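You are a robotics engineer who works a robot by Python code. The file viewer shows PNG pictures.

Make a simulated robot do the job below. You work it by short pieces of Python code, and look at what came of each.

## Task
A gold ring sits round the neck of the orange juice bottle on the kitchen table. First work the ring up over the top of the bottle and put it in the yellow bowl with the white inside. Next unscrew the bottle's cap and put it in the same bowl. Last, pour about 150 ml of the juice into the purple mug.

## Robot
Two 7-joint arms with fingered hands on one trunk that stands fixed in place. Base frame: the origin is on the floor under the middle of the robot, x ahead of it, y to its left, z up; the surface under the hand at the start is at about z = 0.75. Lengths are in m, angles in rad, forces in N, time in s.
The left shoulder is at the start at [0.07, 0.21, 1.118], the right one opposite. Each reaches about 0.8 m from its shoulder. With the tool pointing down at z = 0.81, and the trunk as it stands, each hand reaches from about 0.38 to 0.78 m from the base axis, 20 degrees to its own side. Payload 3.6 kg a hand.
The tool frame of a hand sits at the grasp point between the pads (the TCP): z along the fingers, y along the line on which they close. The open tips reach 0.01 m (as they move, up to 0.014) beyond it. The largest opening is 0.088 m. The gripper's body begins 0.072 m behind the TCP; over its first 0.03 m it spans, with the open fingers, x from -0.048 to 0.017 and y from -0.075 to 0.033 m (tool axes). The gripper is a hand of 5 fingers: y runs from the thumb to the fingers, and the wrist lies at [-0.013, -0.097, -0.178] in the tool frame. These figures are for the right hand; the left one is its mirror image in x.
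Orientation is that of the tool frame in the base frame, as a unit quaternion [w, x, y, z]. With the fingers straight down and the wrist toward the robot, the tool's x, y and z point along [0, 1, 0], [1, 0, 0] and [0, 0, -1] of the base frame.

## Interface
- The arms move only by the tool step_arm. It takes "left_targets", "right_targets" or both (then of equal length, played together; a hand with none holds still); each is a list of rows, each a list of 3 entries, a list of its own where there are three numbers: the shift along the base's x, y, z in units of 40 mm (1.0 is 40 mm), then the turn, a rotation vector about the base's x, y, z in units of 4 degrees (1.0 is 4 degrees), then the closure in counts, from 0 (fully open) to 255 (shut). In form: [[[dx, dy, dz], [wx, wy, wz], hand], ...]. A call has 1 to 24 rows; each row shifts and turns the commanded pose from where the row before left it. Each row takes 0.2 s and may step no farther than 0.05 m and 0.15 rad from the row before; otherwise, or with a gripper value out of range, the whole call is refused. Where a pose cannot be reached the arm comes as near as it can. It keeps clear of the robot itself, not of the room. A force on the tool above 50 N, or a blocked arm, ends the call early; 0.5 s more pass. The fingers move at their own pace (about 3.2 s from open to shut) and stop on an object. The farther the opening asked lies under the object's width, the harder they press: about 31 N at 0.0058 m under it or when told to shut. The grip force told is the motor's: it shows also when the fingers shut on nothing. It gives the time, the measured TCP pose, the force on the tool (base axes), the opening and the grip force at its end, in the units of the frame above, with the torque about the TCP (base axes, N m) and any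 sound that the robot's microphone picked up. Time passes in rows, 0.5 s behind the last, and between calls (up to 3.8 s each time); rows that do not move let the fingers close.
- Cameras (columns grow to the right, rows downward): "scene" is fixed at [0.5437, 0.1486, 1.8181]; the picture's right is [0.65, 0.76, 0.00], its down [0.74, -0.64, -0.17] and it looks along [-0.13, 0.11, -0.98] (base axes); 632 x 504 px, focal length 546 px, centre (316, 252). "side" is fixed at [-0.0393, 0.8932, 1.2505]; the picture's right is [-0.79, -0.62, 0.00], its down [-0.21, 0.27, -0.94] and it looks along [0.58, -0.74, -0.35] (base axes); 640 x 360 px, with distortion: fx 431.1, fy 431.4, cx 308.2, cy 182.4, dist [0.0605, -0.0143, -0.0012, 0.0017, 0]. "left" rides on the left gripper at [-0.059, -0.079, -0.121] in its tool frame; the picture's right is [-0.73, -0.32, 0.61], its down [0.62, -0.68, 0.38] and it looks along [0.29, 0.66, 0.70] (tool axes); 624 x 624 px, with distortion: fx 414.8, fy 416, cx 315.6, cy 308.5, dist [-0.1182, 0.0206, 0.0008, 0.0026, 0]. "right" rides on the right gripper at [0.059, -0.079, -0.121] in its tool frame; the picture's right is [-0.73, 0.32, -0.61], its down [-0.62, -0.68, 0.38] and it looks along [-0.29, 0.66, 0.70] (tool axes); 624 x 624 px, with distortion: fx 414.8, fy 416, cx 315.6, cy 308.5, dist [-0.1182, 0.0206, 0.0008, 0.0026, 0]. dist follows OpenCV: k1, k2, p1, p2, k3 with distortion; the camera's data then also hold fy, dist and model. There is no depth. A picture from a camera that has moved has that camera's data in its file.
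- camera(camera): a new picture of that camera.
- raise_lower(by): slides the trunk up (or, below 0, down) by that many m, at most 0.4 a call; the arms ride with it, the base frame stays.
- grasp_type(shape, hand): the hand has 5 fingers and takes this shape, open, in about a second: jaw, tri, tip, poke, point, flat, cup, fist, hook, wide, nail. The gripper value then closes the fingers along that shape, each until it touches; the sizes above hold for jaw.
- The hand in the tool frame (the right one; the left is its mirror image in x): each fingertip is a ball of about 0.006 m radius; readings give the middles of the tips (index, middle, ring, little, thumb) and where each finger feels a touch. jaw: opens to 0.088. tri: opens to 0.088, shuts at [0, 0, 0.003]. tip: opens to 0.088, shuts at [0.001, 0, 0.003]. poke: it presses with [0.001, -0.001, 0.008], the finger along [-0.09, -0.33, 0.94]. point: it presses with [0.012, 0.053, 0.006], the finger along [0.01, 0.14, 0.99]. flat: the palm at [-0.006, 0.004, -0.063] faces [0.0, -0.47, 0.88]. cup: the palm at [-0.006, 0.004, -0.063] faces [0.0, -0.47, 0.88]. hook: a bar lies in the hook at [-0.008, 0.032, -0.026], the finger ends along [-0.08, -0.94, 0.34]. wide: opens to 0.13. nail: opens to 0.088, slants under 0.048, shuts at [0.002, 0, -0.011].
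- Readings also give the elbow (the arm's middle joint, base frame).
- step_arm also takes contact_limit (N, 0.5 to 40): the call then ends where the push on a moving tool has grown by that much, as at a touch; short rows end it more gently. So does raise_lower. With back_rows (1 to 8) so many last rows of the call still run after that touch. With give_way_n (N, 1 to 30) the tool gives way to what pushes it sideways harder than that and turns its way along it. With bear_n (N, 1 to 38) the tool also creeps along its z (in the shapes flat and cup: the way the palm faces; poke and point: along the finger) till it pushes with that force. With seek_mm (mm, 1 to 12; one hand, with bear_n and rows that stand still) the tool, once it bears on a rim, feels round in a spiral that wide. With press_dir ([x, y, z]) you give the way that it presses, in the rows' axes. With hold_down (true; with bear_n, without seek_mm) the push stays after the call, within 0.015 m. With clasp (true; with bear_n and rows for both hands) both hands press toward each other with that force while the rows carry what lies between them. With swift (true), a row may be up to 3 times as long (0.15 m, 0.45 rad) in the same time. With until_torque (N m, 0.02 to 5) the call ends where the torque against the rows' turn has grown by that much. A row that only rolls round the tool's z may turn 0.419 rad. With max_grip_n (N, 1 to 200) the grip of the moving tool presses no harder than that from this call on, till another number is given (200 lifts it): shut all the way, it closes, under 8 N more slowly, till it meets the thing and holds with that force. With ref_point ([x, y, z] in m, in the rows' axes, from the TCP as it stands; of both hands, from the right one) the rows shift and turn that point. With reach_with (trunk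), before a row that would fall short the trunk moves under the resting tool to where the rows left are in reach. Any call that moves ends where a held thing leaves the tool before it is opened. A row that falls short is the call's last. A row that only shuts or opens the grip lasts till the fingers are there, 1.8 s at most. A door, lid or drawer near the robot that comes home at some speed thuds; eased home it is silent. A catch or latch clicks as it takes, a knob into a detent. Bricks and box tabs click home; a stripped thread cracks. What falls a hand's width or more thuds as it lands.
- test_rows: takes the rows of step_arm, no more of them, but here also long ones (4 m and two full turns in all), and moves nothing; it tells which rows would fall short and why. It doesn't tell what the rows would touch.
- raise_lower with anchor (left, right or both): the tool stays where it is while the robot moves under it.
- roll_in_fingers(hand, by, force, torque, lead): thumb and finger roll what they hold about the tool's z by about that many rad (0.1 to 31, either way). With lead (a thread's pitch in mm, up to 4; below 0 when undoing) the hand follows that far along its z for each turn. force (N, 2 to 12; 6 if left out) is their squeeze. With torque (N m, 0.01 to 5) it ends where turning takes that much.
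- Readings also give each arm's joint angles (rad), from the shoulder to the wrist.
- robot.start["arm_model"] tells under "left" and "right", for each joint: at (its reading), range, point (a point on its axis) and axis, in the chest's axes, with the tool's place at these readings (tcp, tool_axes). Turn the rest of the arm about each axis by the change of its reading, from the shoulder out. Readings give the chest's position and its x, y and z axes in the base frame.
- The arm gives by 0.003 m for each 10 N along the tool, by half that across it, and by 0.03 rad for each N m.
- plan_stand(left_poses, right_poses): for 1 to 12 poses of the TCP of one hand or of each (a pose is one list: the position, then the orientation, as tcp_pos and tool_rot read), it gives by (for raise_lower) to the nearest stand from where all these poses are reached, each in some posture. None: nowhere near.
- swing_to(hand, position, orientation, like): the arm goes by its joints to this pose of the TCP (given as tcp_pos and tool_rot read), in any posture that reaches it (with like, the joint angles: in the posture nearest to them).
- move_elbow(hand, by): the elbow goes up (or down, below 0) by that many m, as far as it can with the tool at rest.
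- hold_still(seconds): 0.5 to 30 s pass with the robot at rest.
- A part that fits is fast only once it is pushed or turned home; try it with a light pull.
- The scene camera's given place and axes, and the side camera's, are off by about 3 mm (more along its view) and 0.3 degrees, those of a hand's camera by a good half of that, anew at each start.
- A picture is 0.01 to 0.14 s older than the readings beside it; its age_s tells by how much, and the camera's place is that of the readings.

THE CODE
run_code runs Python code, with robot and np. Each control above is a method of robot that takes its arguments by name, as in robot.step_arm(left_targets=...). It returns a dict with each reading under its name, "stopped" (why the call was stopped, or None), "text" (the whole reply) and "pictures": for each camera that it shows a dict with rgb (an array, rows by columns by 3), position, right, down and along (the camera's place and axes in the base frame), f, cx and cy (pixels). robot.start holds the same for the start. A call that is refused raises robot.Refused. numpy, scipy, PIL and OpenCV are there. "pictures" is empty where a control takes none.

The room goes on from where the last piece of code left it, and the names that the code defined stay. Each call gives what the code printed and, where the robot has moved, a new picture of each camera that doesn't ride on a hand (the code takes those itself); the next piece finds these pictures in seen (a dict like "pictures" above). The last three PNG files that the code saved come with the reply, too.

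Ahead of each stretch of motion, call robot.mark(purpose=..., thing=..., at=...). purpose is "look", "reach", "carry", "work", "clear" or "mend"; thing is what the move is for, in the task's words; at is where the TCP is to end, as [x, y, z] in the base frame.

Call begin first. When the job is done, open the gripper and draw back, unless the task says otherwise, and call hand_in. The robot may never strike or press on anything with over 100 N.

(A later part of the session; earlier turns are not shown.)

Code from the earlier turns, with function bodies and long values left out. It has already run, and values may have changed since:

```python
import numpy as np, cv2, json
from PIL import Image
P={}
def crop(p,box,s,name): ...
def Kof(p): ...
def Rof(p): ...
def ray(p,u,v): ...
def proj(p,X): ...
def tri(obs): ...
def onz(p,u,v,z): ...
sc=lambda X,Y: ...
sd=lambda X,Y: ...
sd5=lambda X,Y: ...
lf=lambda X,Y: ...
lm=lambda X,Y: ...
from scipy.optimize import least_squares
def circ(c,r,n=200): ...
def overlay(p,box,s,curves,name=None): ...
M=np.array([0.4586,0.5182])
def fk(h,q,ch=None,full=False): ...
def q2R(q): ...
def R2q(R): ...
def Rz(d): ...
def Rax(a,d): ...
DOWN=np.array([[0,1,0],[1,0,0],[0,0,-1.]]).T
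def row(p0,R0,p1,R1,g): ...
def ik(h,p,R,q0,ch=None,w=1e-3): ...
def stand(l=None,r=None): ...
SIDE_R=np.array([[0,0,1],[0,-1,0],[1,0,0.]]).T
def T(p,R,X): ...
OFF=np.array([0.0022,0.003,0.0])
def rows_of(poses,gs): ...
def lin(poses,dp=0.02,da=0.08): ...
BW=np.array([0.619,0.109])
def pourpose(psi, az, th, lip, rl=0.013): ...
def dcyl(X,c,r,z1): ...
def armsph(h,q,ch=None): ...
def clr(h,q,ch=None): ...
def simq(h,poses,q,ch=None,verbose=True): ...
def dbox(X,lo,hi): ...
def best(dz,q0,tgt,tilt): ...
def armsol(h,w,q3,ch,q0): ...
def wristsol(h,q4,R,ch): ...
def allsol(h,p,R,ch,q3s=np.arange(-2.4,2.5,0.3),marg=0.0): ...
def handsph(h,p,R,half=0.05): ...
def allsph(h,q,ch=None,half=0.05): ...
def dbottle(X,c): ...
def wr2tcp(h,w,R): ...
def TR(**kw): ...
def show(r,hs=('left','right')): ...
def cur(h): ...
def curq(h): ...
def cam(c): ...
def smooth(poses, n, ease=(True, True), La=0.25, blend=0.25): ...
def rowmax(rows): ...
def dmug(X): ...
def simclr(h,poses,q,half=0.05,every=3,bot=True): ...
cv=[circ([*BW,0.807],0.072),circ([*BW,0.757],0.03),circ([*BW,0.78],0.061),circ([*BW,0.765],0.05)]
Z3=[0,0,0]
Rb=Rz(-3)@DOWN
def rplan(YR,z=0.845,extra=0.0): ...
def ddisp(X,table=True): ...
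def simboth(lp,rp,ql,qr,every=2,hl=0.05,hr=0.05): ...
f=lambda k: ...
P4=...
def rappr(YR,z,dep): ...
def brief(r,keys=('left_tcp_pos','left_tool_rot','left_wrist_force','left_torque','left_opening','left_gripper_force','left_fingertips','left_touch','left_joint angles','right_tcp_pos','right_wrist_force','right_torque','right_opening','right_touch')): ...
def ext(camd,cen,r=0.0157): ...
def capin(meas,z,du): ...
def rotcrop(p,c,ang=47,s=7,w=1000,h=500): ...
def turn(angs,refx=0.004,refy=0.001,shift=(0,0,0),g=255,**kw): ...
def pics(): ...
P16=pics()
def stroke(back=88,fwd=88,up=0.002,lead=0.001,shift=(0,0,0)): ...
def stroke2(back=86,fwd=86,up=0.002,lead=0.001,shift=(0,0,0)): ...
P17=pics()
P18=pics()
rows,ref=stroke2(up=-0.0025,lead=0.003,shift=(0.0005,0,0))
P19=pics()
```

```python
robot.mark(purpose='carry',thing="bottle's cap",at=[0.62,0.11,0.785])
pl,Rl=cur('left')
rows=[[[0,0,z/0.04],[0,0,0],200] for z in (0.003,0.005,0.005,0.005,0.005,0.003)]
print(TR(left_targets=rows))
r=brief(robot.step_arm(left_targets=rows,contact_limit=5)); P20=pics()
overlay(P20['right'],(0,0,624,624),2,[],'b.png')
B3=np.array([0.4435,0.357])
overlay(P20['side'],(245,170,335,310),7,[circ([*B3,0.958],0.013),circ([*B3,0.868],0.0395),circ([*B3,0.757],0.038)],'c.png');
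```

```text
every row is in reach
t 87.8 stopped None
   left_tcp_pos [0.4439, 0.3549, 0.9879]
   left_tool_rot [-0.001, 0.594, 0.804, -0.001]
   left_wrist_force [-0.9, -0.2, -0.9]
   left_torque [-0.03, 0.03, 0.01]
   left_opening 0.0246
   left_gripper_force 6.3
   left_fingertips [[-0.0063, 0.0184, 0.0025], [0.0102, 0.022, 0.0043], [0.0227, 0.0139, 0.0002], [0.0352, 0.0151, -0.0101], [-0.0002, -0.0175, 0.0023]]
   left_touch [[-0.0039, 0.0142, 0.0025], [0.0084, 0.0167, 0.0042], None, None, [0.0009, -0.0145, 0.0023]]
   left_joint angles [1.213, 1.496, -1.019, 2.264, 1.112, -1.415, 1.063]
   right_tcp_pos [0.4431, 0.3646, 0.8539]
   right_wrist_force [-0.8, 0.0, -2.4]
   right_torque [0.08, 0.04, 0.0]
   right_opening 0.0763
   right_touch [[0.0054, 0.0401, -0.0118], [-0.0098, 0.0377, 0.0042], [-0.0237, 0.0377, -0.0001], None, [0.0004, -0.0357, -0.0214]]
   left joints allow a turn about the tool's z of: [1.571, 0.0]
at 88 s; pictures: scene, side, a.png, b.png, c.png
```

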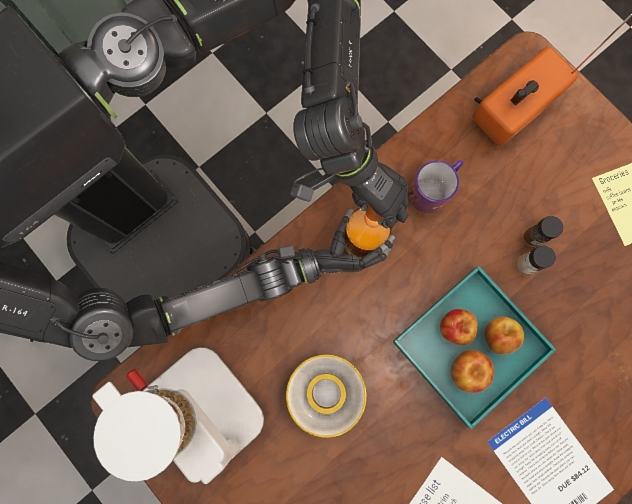

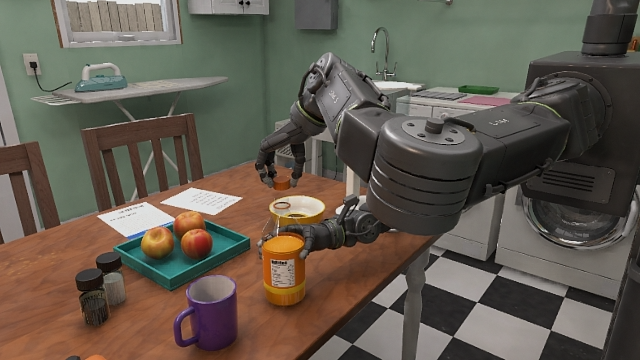

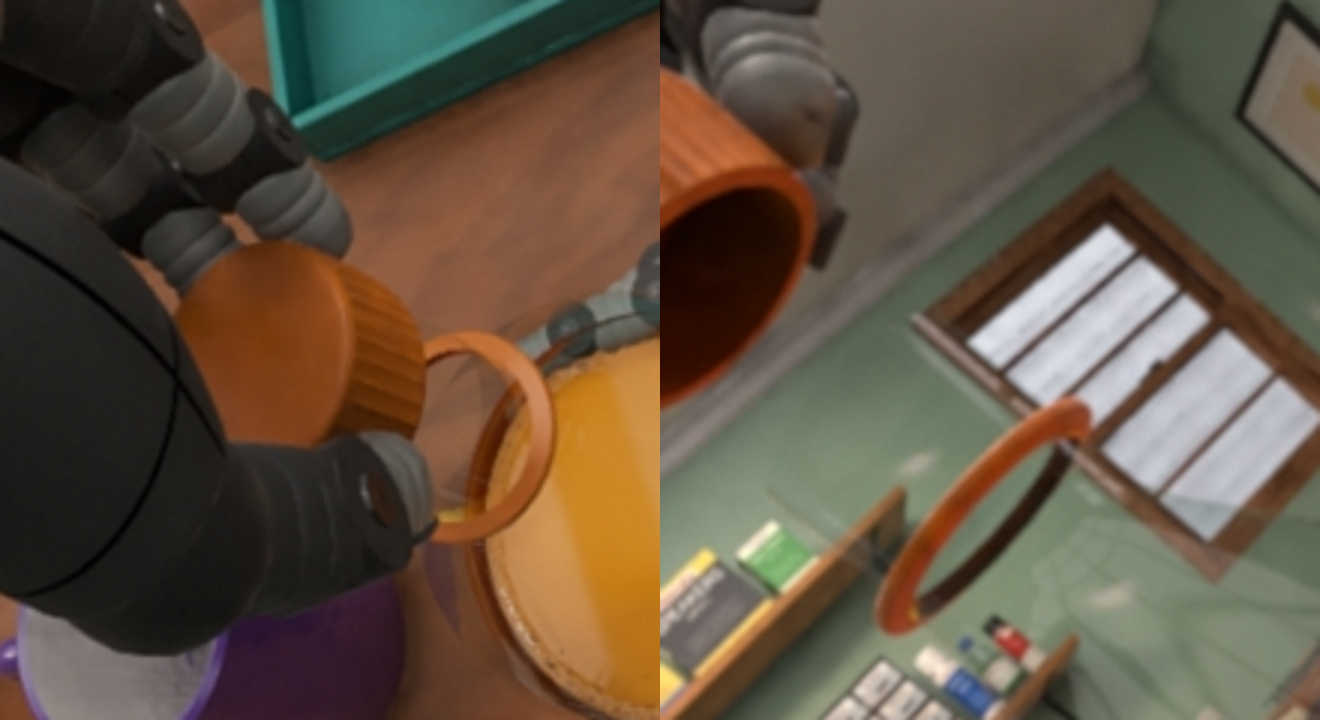

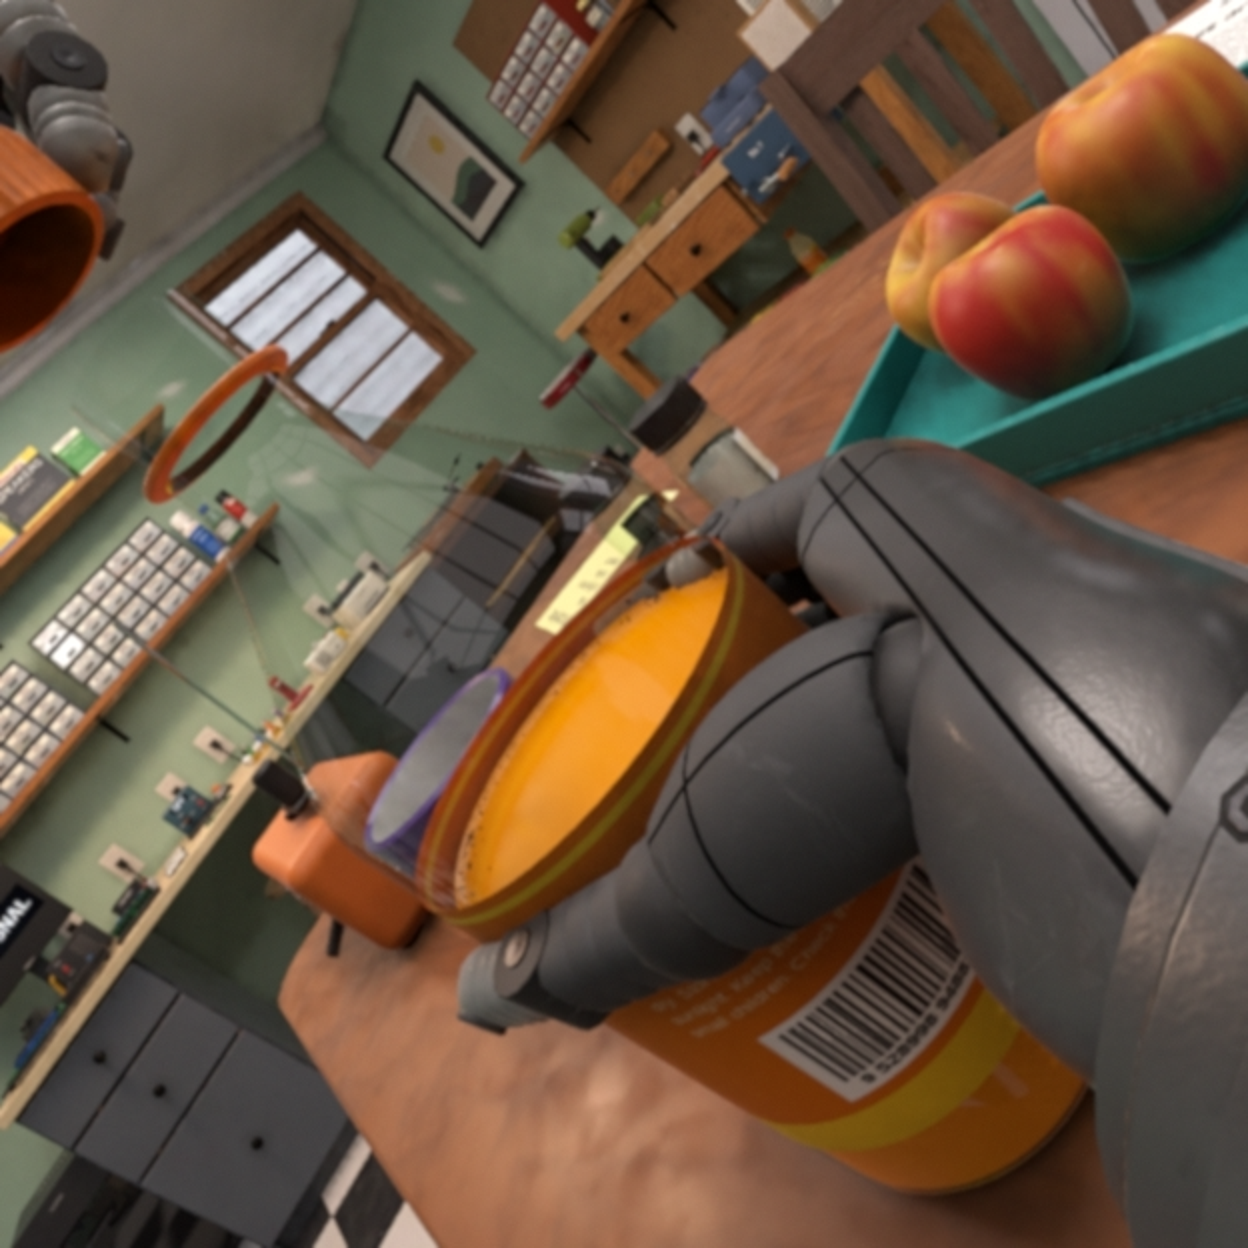

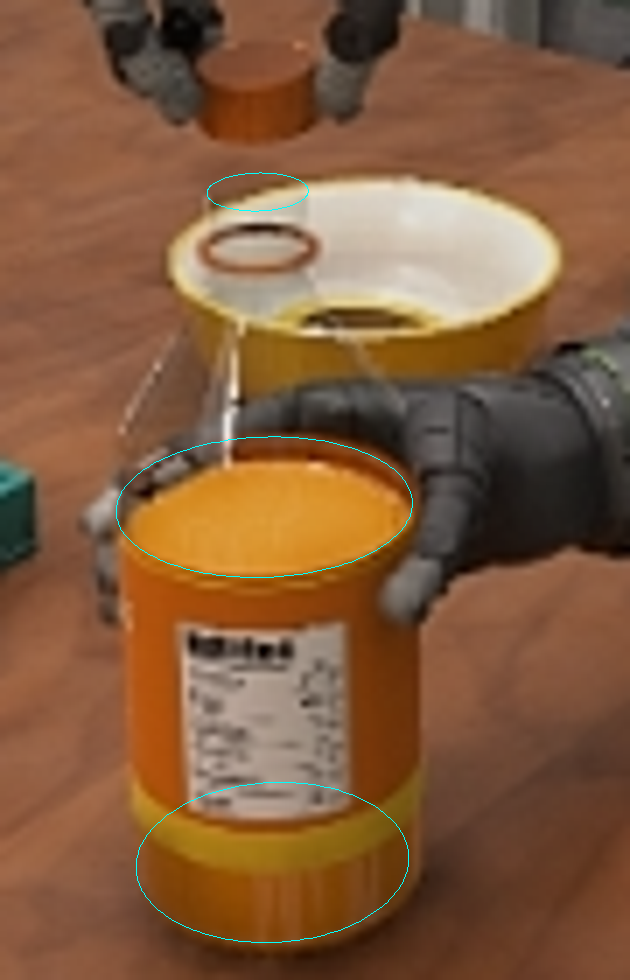

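```python
B=np.array([0.4435,0.356])
pr,Rrr=cur('right'); pl,Rl=cur('left')
Rm=Rz(100)@SIDE_R; c=np.r_[B,pr[2]]+OFF
rp=smooth([(pr,Rrr),(c-0.006*Rrr[:,1]-0.03*Rrr[:,2],Rz(103)@SIDE_R),(c-0.04*Rm[:,1]-0.075*Rm[:,2]+[0,0,0.003],Rz(99)@SIDE_R),(wr2tcp('right',[0.29,0.015,0.85],Rm),Rm),(wr2tcp('right',[0.255,-0.06,0.855],Rm),Rm)],14)
rp+= [rp[-1]]*6
pb=np.r_[BW,0.0]+[0.003,0.001,0]-0.0025*Rb[:,0]-0.001*Rb[:,1]
lp=[(pl,Rl)]*2+smooth([(pl,Rl),(np.r_[0.47,0.31,0.988],Rz(5)@DOWN),(np.r_[0.525,0.23,0.965],Rz(-3)@DOWN),(pb+[-0.012,0.01,0.865],Rb),(pb+[0,0,0.80],Rb)],18)
print(len(lp),len(rp),rowmax(rows_of(lp,0)),rowmax(rows_of(rp,0)))
simboth(lp,rp,curq('left'),curq('right'),1,0.02,0.072)
print(TR(left_targets=rows_of(lp,200),right_targets=rows_of(rp,0)))
```

```text
21 21 (np.float64(0.0315), 0.067) (np.float64(0.0247), 0.035)
1 [ 1.21  1.49 -1.02  2.25  1.11 -1.41  1.06] [ 0.87 -0.29 -1.56  0.87 -1.97 -0.26 -1.83] err 0.000 0.000 arms 0.120 Lbot 0.017 Lmug 0.164 Rbot 0.012 Rdisp 0.027 Rtab 0.027
2 [ 1.21  1.49 -1.02  2.25  1.11 -1.41  1.06] [ 0.82 -0.23 -1.5   0.96 -1.96 -0.22 -1.92] err 0.000 0.000 arms 0.123 Lbot 0.017 Lmug 0.164 Rbot 0.023 Rdisp 0.032 Rtab 0.030
3 [ 1.21  1.49 -1.02  2.25  1.12 -1.41  1.04] [ 0.74 -0.16 -1.37  1.08 -1.97 -0.14 -2.05] err 0.000 0.000 arms 0.123 Lbot 0.016 Lmug 0.166 Rbot 0.028 Rdisp 0.054 Rtab 0.029
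4 [ 1.21  1.47 -1.02  2.24  1.12 -1.39  1.01] [ 0.73 -0.07 -1.43  1.23 -1.4  -0.2  -2.58] err 0.000 0.000 arms 0.120 Lbot 0.017 Lmug 0.171 Rbot 0.027 Rdisp 0.056 Rtab 0.030
5 [ 1.22  1.43 -1.02  2.23  1.13 -1.38  0.96] [ 0.77  0.02 -1.52  1.38 -1.15 -0.33 -2.78] err 0.000 0.000 arms 0.116 Lbot 0.021 Lmug 0.180 Rbot 0.030 Rdisp 0.053 Rtab 0.032
6 [ 1.23  1.37 -1.02  2.21  1.13 -1.38  0.92] [ 0.77  0.09 -1.56  1.49 -1.07 -0.38 -2.84] err 0.000 0.000 arms 0.114 Lbot 0.030 Lmug 0.193 Rbot 0.037 Rdisp 0.056 Rtab 0.033
7 [ 1.24  1.29 -1.03  2.18  1.12 -1.39  0.9 ] [ 0.77  0.16 -1.59  1.6  -1.03 -0.42 -2.89] err 0.000 0.000 arms 0.111 Lbot 0.047 Lmug 0.209 Rbot 0.048 Rdisp 0.061 Rtab 0.035
8 [ 1.24  1.21 -1.05  2.14  1.09 -1.4   0.88] [ 0.77  0.22 -1.62  1.7  -1.   -0.46 -2.93] err 0.000 0.000 arms 0.107 Lbot 0.068 Lmug 0.225 Rbot 0.063 Rdisp 0.066 Rtab 0.036
9 [ 1.25  1.12 -1.07  2.09  1.05 -1.4   0.87] [ 0.76  0.28 -1.64  1.79 -1.   -0.49 -2.95] err 0.000 0.000 arms 0.110 Lbot 0.093 Lmug 0.241 Rbot 0.081 Rdisp 0.072 Rtab 0.040
10 [ 1.25  1.04 -1.1   2.04  1.01 -1.4   0.89] [ 0.75  0.35 -1.65  1.88 -1.   -0.51 -2.97] err 0.000 0.000 arms 0.118 Lbot 0.114 Lmug 0.227 Rbot 0.103 Rdisp 0.079 Rtab 0.045
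11 [ 1.25  0.95 -1.13  1.99  0.96 -1.41  0.91] [ 0.73  0.42 -1.66  1.96 -1.02 -0.52 -2.97] err 0.000 0.000 arms 0.129 Lbot 0.112 Lmug 0.213 Rbot 0.126 Rdisp 0.088 Rtab 0.050
12 [ 1.24  0.86 -1.16  1.92  0.91 -1.4   0.93] [ 0.72  0.49 -1.67  2.02 -1.05 -0.52 -2.97] err 0.000 0.000 arms 0.142 Lbot 0.097 Lmug 0.200 Rbot 0.147 Rdisp 0.096 Rtab 0.055
13 [ 1.24  0.78 -1.19  1.84  0.86 -1.39  0.94] [ 0.71  0.54 -1.67  2.06 -1.08 -0.51 -2.95] err 0.000 0.000 arms 0.153 Lbot 0.083 Lmug 0.192 Rbot 0.163 Rdisp 0.096 Rtab 0.058
14 [ 1.22  0.7  -1.21  1.76  0.81 -1.36  0.95] [ 0.7   0.56 -1.67  2.08 -1.09 -0.51 -2.95] err 0.000 0.000 arms 0.163 Lbot 0.071 Lmug 0.186 Rbot 0.168 Rdisp 0.095 Rtab 0.059
15 [ 1.2   0.63 -1.24  1.68  0.77 -1.32  0.96] [ 0.7   0.56 -1.67  2.08 -1.09 -0.51 -2.95] err 0.000 0.000 arms 0.150 Lbot 0.062 Lmug 0.183 Rbot 0.168 Rdisp 0.095 Rtab 0.059
16 [ 1.18  0.59 -1.26  1.62  0.73 -1.28  0.96] [ 0.7   0.56 -1.67  2.08 -1.09 -0.51 -2.95] err 0.000 0.000 arms 0.133 Lbot 0.055 Lmug 0.180 Rbot 0.168 Rdisp 0.095 Rtab 0.059
17 [ 1.15  0.56 -1.28  1.56  0.7  -1.23  0.97] [ 0.7   0.56 -1.67  2.08 -1.09 -0.51 -2.95] err 0.000 0.000 arms 0.116 Lbot 0.049 Lmug 0.178 Rbot 0.168 Rdisp 0.095 Rtab 0.059
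18 [ 1.13  0.53 -1.29  1.51  0.67 -1.19  0.97] [ 0.7   0.56 -1.67  2.08 -1.09 -0.51 -2.95] err 0.000 0.000 arms 0.101 Lbot 0.046 Lmug 0.176 Rbot 0.168 Rdisp 0.095 Rtab 0.059
19 [ 1.11  0.52 -1.3   1.48  0.65 -1.15  0.97] [ 0.7   0.56 -1.67  2.08 -1.09 -0.51 -2.95] err 0.000 0.000 arms 0.091 Lbot 0.045 Lmug 0.174 Rbot 0.168 Rdisp 0.095 Rtab 0.059
20 [ 1.1   0.51 -1.31  1.47  0.64 -1.14  0.97] [ 0.7   0.56 -1.67  2.08 -1.09 -0.51 -2.95] err 0.000 0.000 arms 0.087 Lbot 0.045 Lmug 0.174 Rbot 0.168 Rdisp 0.095 Rtab 0.059
every row is in reach
at 88 s; pictures: scene, side
```

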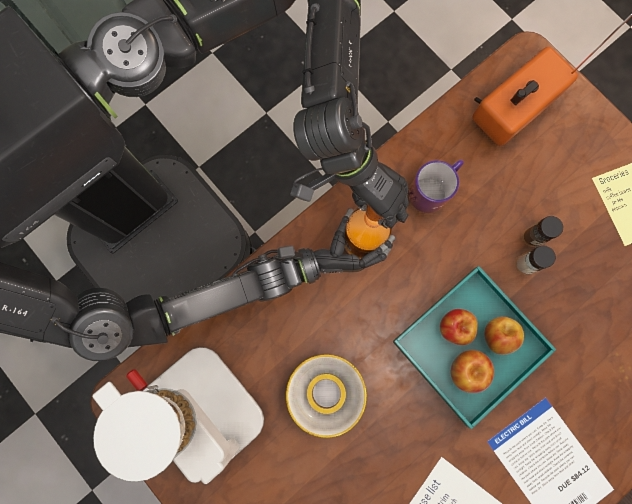

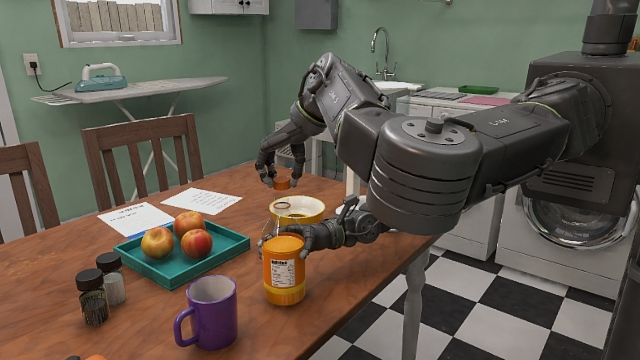

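```python
robot.mark(purpose='clear',thing='orange juice bottle',at=rp[-1][0].tolist())
r=robot.step_arm(right_targets=[[[0,0,-0.025],Z3,105],[Z3,Z3,90],[Z3,Z3,45]])
print(r['stopped'],r['right_opening'],r.get('right_touch'),r['right_wrist_force'])
if r['stopped'] is None and r['right_opening']>0.095:
    robot.mark(purpose='carry',thing="bottle's cap",at=(pb+[0,0,0.786]).tolist())
    r=brief(robot.step_arm(left_targets=rows_of(lp,200),right_targets=rows_of(rp,0)))
    print(r['right_joint angles'],r['right_elbow'],r['left_elbow'])
    P21={c:cam(c) for c in ('left','right','side','scene')}
    overlay(P21['left'],(150,150,624,624),2,cv[:2],'a.png')
    overlay(P21['right'],(0,0,624,624),2,[],'b.png')
```

```text
None 0.1075 None [0.9, 0.3, 0.0]
t 94.2 stopped None
   left_tcp_pos [0.6218, 0.1078, 0.7993]
   left_tool_rot [0.001, 0.722, 0.691, 0.0]
   left_wrist_force [-0.5, 0.3, 0.7]
   left_torque [-0.01, -0.02, 0.0]
   left_opening 0.0246
   left_gripper_force 6.5
   left_fingertips [[-0.0055, 0.0164, 0.0025], [0.0089, 0.0201, 0.0025], [0.0227, 0.0139, 0.0002], [0.0352, 0.0151, -0.0101], [-0.0008, -0.0192, 0.0028]]
   left_touch [[-0.004, 0.013, 0.0032], [0.009, 0.0158, 0.0034], None, None, [0.0005, -0.0142, 0.0033]]
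   left_joint angles [1.288, 0.538, -1.593, 1.478, 0.747, -1.04, 1.14]
   right_tcp_pos [0.3203, 0.1327, 0.868]
   right_wrist_force [-0.4, 0.4, -0.1]
   right_torque [-0.02, 0.01, 0.02]
   right_opening 0.1299
   left joints allow a turn about the tool's z of: [1.745, -1.396]
   right joints allow a turn about the tool's z of: [6.283, -2.094]
[0.866, 0.532, -1.847, 2.08, -1.107, -0.649, -2.834] [0.2776, -0.3405, 0.9318] [0.3366, 0.3429, 1.0369]
at 94 s; pictures: scene, side, a.png, b.png
```

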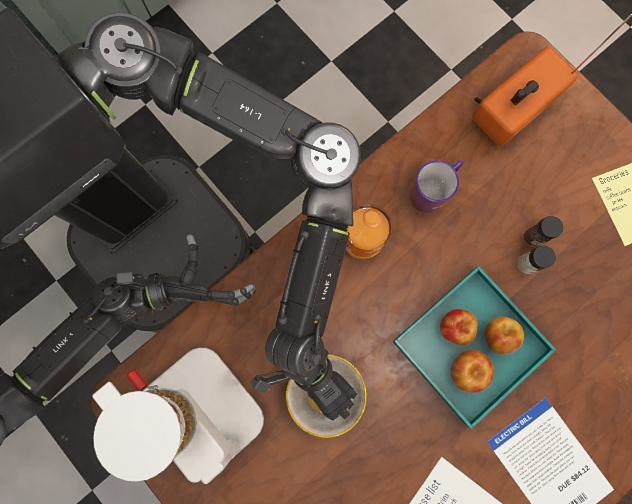

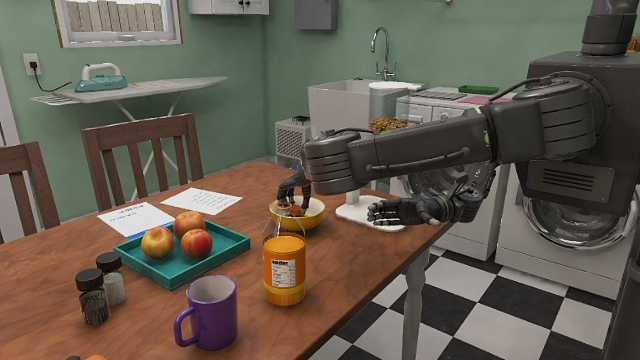

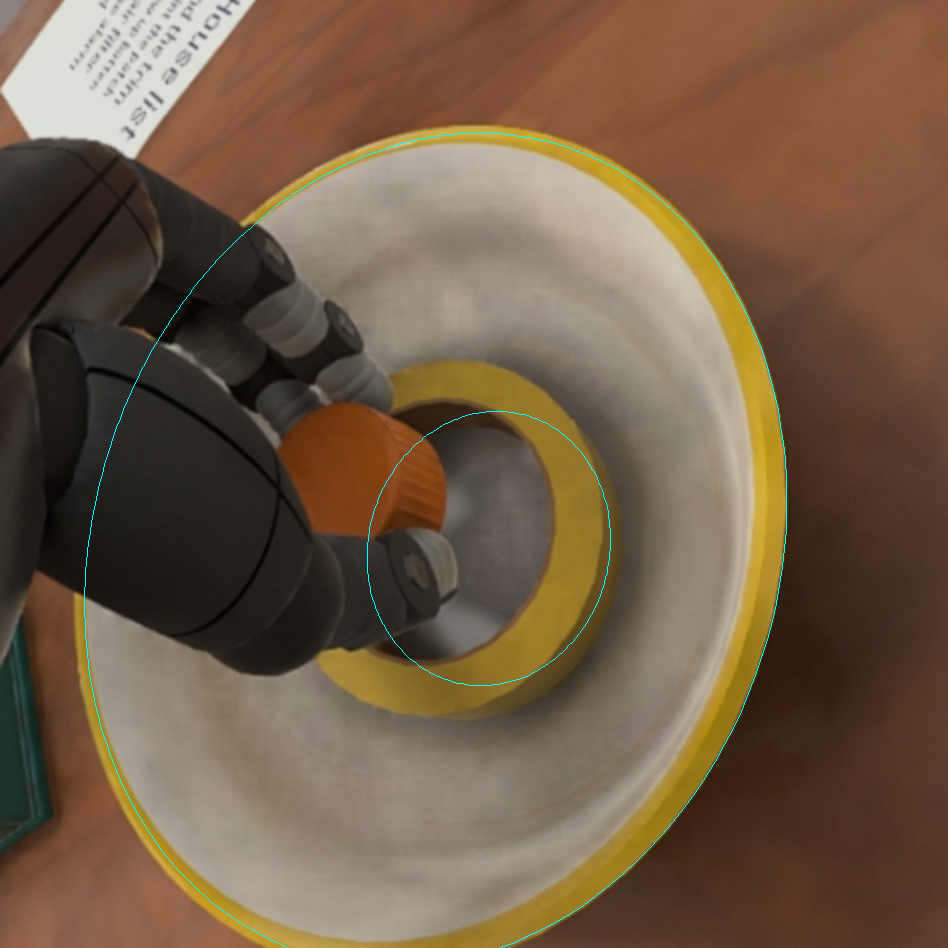

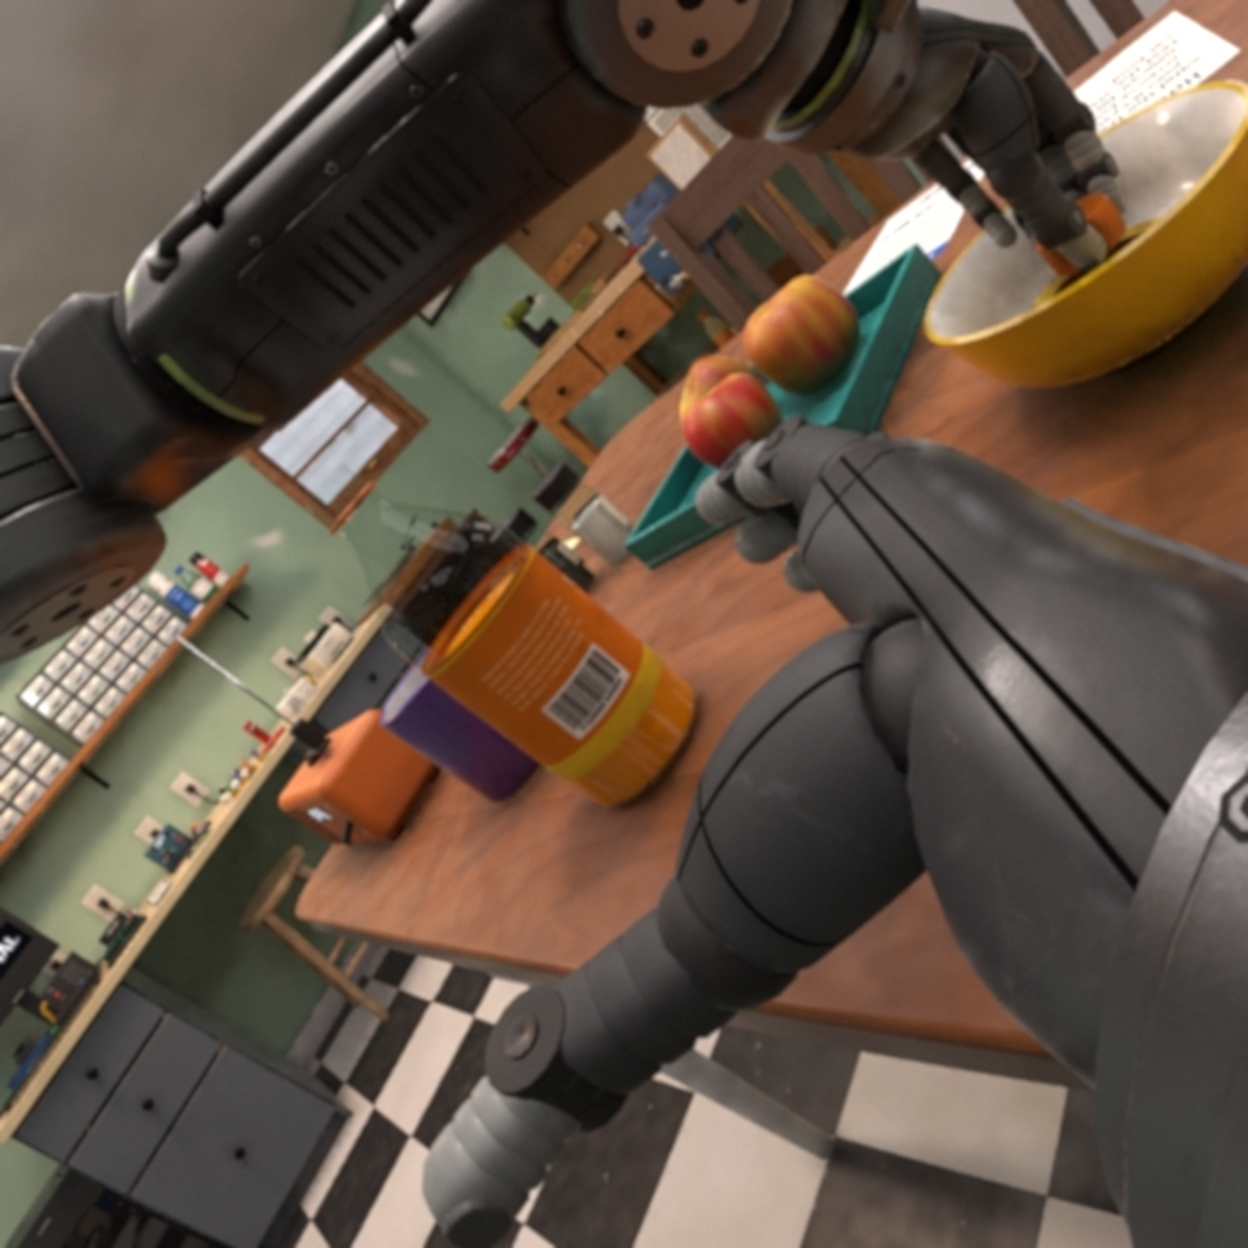

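```python
def fitcirc(obs,x0,fix=None):
    # obs: list of (picture, [(u,v),...]); x=(cx,cy,z,r)
    def f(x):
        o=[]
        for p,uvs in obs:
            for u,v in uvs:
                X=onz(p,u,v,x[2]); o.append(np.hypot(X[0]-x[0],X[1]-x[1])-x[3])
        if fix: o+=[10*(x[i]-v) for i,v in fix.items()]
        return o
    s=least_squares(f,x0); return s.x,np.round(np.abs(s.fun).max(),4)
uv=[(150+a/2-0.5,150+b/2-0.5) for a,b in [(392,375),(455,361),(540,392),(590,460),(603,530),(580,620),(520,685),(430,712),(360,696),(320,660)]]
x,e=fitcirc([(P21['left'],uv)],[*BW,0.775,0.036],{3:0.0358}); print(x,e)
zt=min(max(x[2],0.772),0.785)+0.0125
pl,Rl=cur('left'); dz=zt-pl[2]; print(zt)
r=robot.step_arm(left_targets=[[[0,0,dz/3/0.04],Z3,200]]*3,contact_limit=3); print(r['stopped'],r['left_tcp_pos'])
robot.mark(purpose='clear',thing="bottle's cap",at=[pl[0],pl[1],0.84])
rows=[[Z3,Z3,140],[[0,0,0.1],Z3,130],[[0,0,0.25],Z3,115],[[0,0,0.4],Z3,100],[[0,0,0.4],Z3,85],[[0,0,0.2],Z3,70]]
r=brief(robot.step_arm(left_targets=rows))
P22={c:cam(c) for c in ('left','right','side','scene')}
overlay(P22['left'],(150,150,624,624),2,cv[:1],'a.png');
```

```text
[0.618  0.1094 0.7784 0.0358] 0.0009
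0.7908673010637725
None [0.6215, 0.1066, 0.7924]
t 98.1 stopped None
   left_tcp_pos [0.6217, 0.1062, 0.846]
   left_tool_rot [0.0, 0.726, 0.688, -0.001]
   left_wrist_force [-0.1, -0.2, -0.1]
   left_torque [0.0, 0.01, 0.01]
   left_opening 0.0644
   left_gripper_force 0.1
   left_fingertips [[-0.0055, 0.0382, 0.0033], [0.0086, 0.0387, 0.0028], [0.0231, 0.038, 0.0007], [0.0351, 0.038, -0.0105], [-0.0007, -0.038, 0.0027]]
   left_joint angles [1.349, 0.562, -1.543, 1.541, 0.817, -1.122, 1.091]
   right_tcp_pos [0.3202, 0.1327, 0.868]
   right_wrist_force [-0.1, -0.5, 0.5]
   right_torque [-0.01, -0.03, 0.01]
   right_opening 0.1299
   left joints allow a turn about the tool's z of: [1.745, -1.396]
at 98 s; pictures: scene, side, a.png
```

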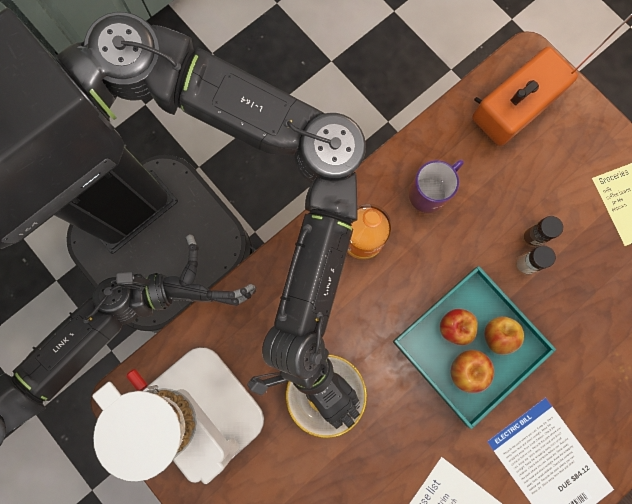

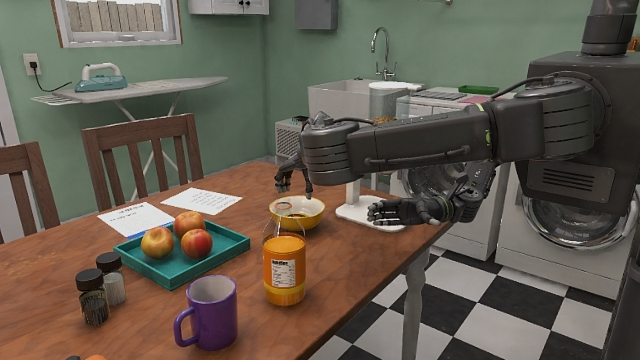

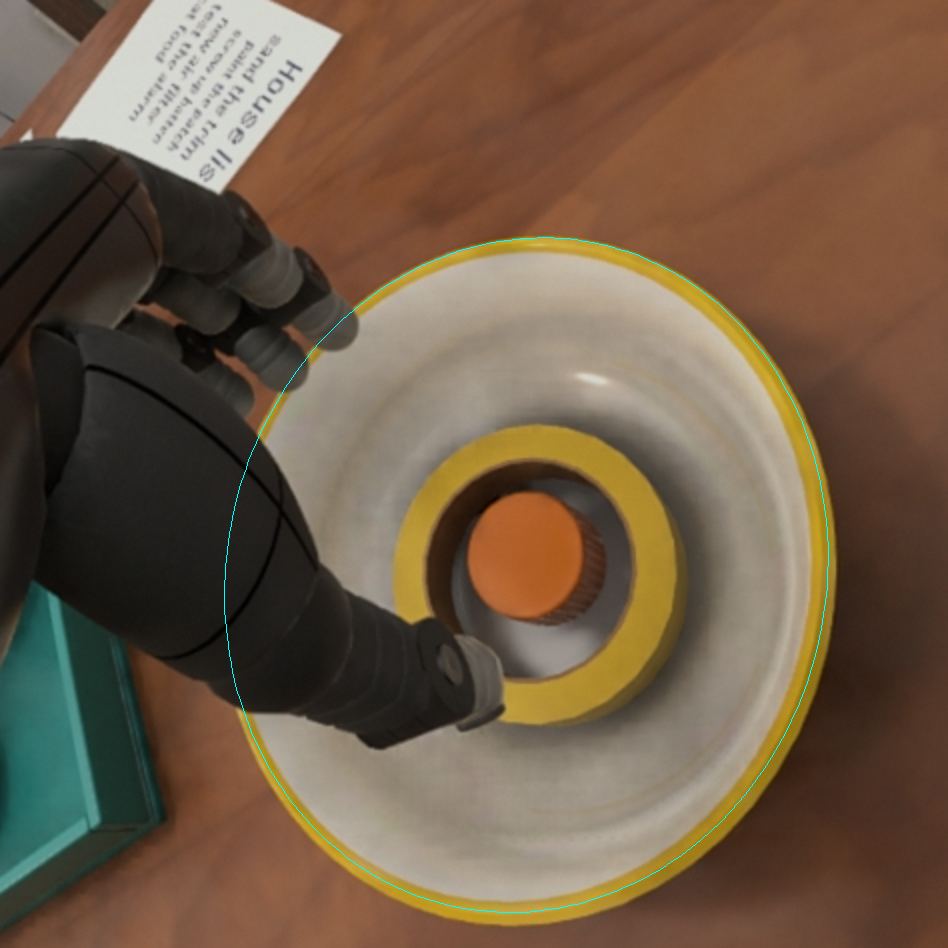

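```python
overlay(P22['side'],(255,190,315,312),9,[],'a.png')
overlay(P22['scene'],(340,195,400,265),12,[],'b.png')
overlay(P22['right'],(140,210,360,420),5,[],'c.png');
```

```text
at 98 s; pictures: a.png, b.png, c.png
```

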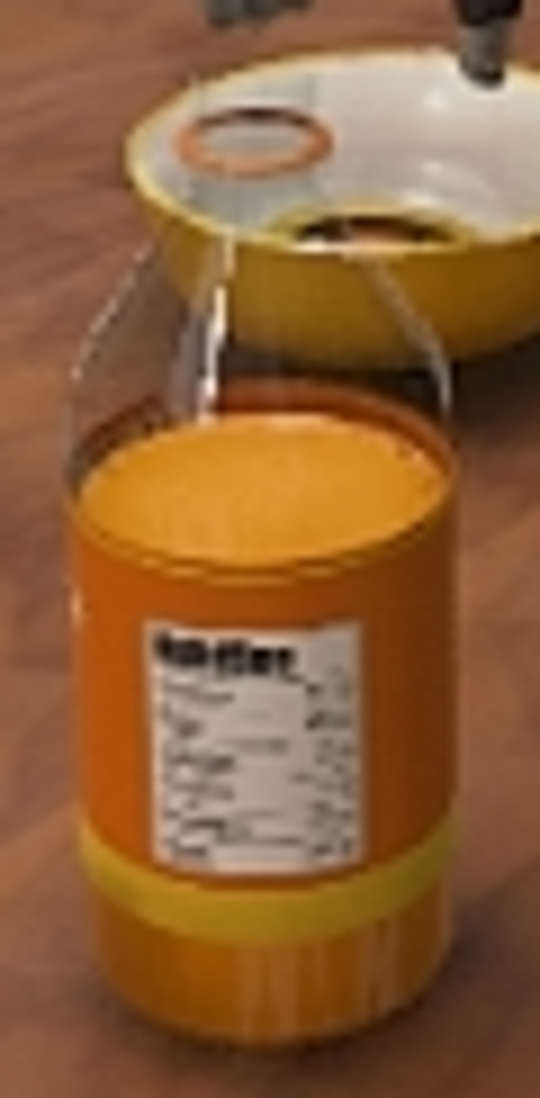

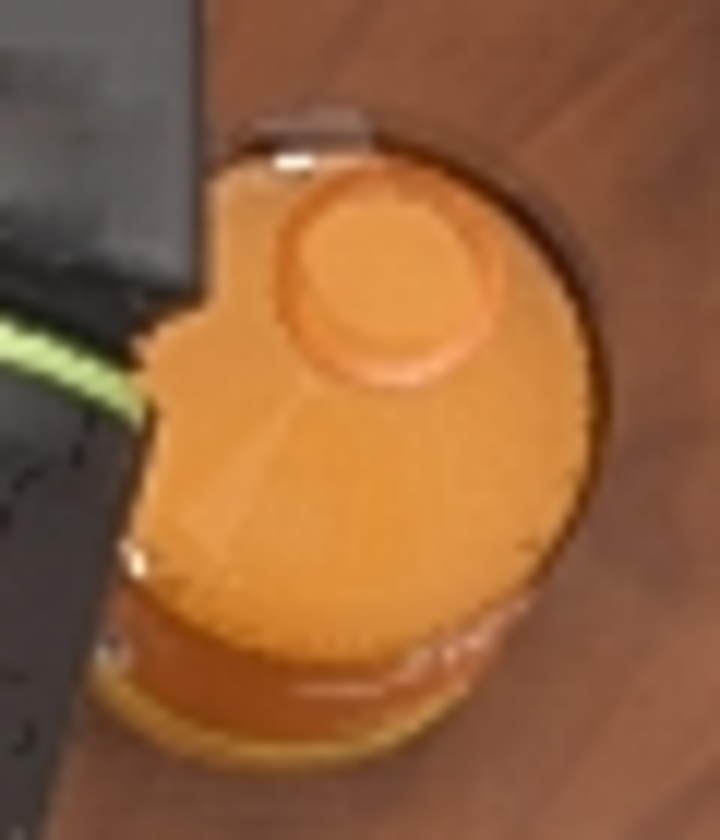

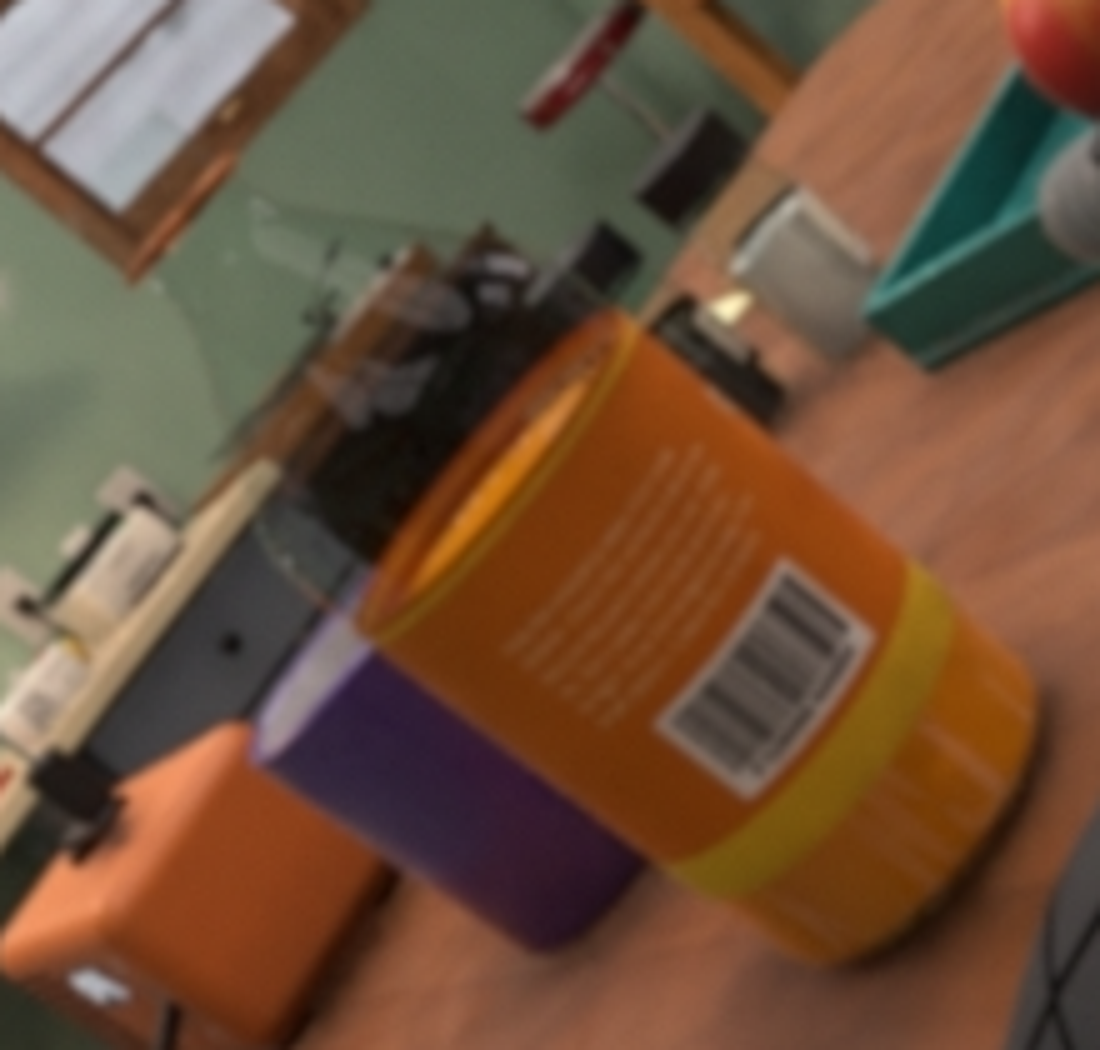

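```python
sA=lambda X,Y:(255+X/9-0.5,190+Y/9-0.5); sB=lambda X,Y:(340+X/12-0.5,195+Y/12-0.5); sC=lambda X,Y:(140+X/5-0.5,210+Y/5-0.5)
N,e=tri([(P22['side'],*sA(255,143)),(P22['scene'],*sB(390,276)),(P22['right'],*sC(188,214))]);print(N,e)
print(tri([(P22['side'],*sA(255,143)),(P22['scene'],*sB(390,276))]))
def sil(p,u,v,c):
    o,r=ray(p,u,v); t=(np.array(c[:2])-o[:2])@r[:2]/(r[:2]@r[:2]); X=o+t*r
    return round(float(np.cross(r[:2]/np.linalg.norm(r[:2]),X[:2]-c[:2])),4),round(float(X[2]),4)
print([sil(P22['right'],*sC(*x),N) for x in [(357,633),(632,318),(662,868),(920,560),(795,953),(1028,675),(160,288),(210,370),(258,525),(300,585),(260,197),(420,232)]])
sD=lambda X,Y:(130+X/5-0.5,190+Y/5-0.5); B0=[0.4479,0.3481]
print([sil(P4['right'],*sD(*x),B0) for x in [(215,357),(255,355),(300,420),(330,480),(355,590),(380,655),(415,710),(470,765),(510,800)]])
print([sil(P4['right'],*sD(*x),B0) for x in [(360,183),(388,243),(470,268),(600,283),(700,295),(780,328),(860,392)]])
print('lip',[sil(P20['right'],x/2-0.5,y/2-0.5,[0.4425,0.356]) for x,y in [(75,407),(168,293),(150,497),(286,352)]])
print('label top',fitcirc([(P22['side'],[sA(*x) for x in [(72,500),(110,545),(180,562),(250,566),(340,555),(420,522),(460,470),(410,400),(340,381),(270,377)]])],[*N[:2],0.868,0.04],{0:N[0],1:N[1]}))
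print('juice',fitcirc([(P22['side'],[sA(*x) for x in [(80,495),(110,455),(170,426),(260,412),(340,418),(410,443),(449,480)]])],[*N[:2],0.868,0.04],{0:N[0],1:N[1]}))
print('base',fitcirc([(P22['side'],[sA(*x) for x in [(95,950),(120,1005),(190,1038),(270,1046),(360,1028),(430,985),(452,930)]])],[*N[:2],0.76,0.04],{0:N[0],1:N[1]}))
print('base r',fitcirc([(P22['right'],[sC(*x) for x in [(835,962),(890,930),(960,860),(1010,785),(1035,720)]])],[*N[:2],0.76,0.04],{0:N[0],1:N[1]}))
lmm=lambda X,Y:(370+X/7-0.5,390+Y/7-0.5); scc=lambda X,Y:(320+X/6-0.5,140+Y/6-0.5)
print('mug in',fitcirc([(P['left'],[lmm(*x) for x in [(163,380),(200,255),(280,180),(365,160),(470,195),(540,280),(562,380),(535,490),(460,572),(360,598),(255,565),(185,480)]])],[*M,0.844,0.036],{2:0.843}))
print('mug out',fitcirc([(P['left'],[lmm(*x) for x in [(143,380),(365,135),(587,380),(360,622),(205,210),(525,205),(525,550)]])],[*M,0.844,0.036],{2:0.843}))
print('mug in scene',fitcirc([(P['scene'],[scc(*x) for x in [(591,245),(706,136),(821,250),(710,359),(625,165),(787,170),(790,328),(625,325)]])],[*M,0.844,0.036],{2:0.843}))
```

```text
[0.4439 0.3551 0.9419] [0.0021, 0.0016, 0.002]
(array([0.4428, 0.356 , 0.9412]), [0.0013, 0.0013])
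[(0.0392, 0.87), (-0.0403, 0.8675), (0.0395, 0.7935), (-0.041, 0.7914), (0.037, 0.7596), (-0.0374, 0.757), (0.0119, 0.9381), (0.0178, 0.9217), (0.0347, 0.897), (0.0386, 0.884), (-0.0126, 0.9349), (-0.0267, 0.9084)]
[(0.0145, 0.9421), (0.0107, 0.9381), (0.0138, 0.9275), (0.0178, 0.9189), (0.0278, 0.9063), (0.0329, 0.8977), (0.036, 0.8888), (0.0375, 0.8776), (0.038, 0.8697)]
[(-0.0175, 0.9423), (-0.0136, 0.934), (-0.0184, 0.9229), (-0.029, 0.9074), (-0.0372, 0.8954), (-0.0413, 0.8834), (-0.042, 0.8681)]
lip [(0.0076, 0.957), (-0.0137, 0.9578), (0.0109, 0.9406), (-0.0185, 0.9395)]
label top (array([0.4439, 0.3551, 0.8674, 0.0421]), np.float64(0.0027))
juice (array([0.4439, 0.3551, 0.8599, 0.0389]), np.float64(0.0023))
base (array([0.4439, 0.3551, 0.7528, 0.0392]), np.float64(0.0022))
base r (array([0.4439, 0.3551, 0.7601, 0.0395]), np.float64(0.0003))
mug in (array([0.4603, 0.5213, 0.843 , 0.0364]), np.float64(0.0004))
mug out (array([0.4605, 0.521 , 0.843 , 0.0406]), np.float64(0.0004))
mug in scene (array([0.4594, 0.5185, 0.843 , 0.0358]), np.float64(0.0003))
at 98 s; pictures: none, as the robot has not moved
```

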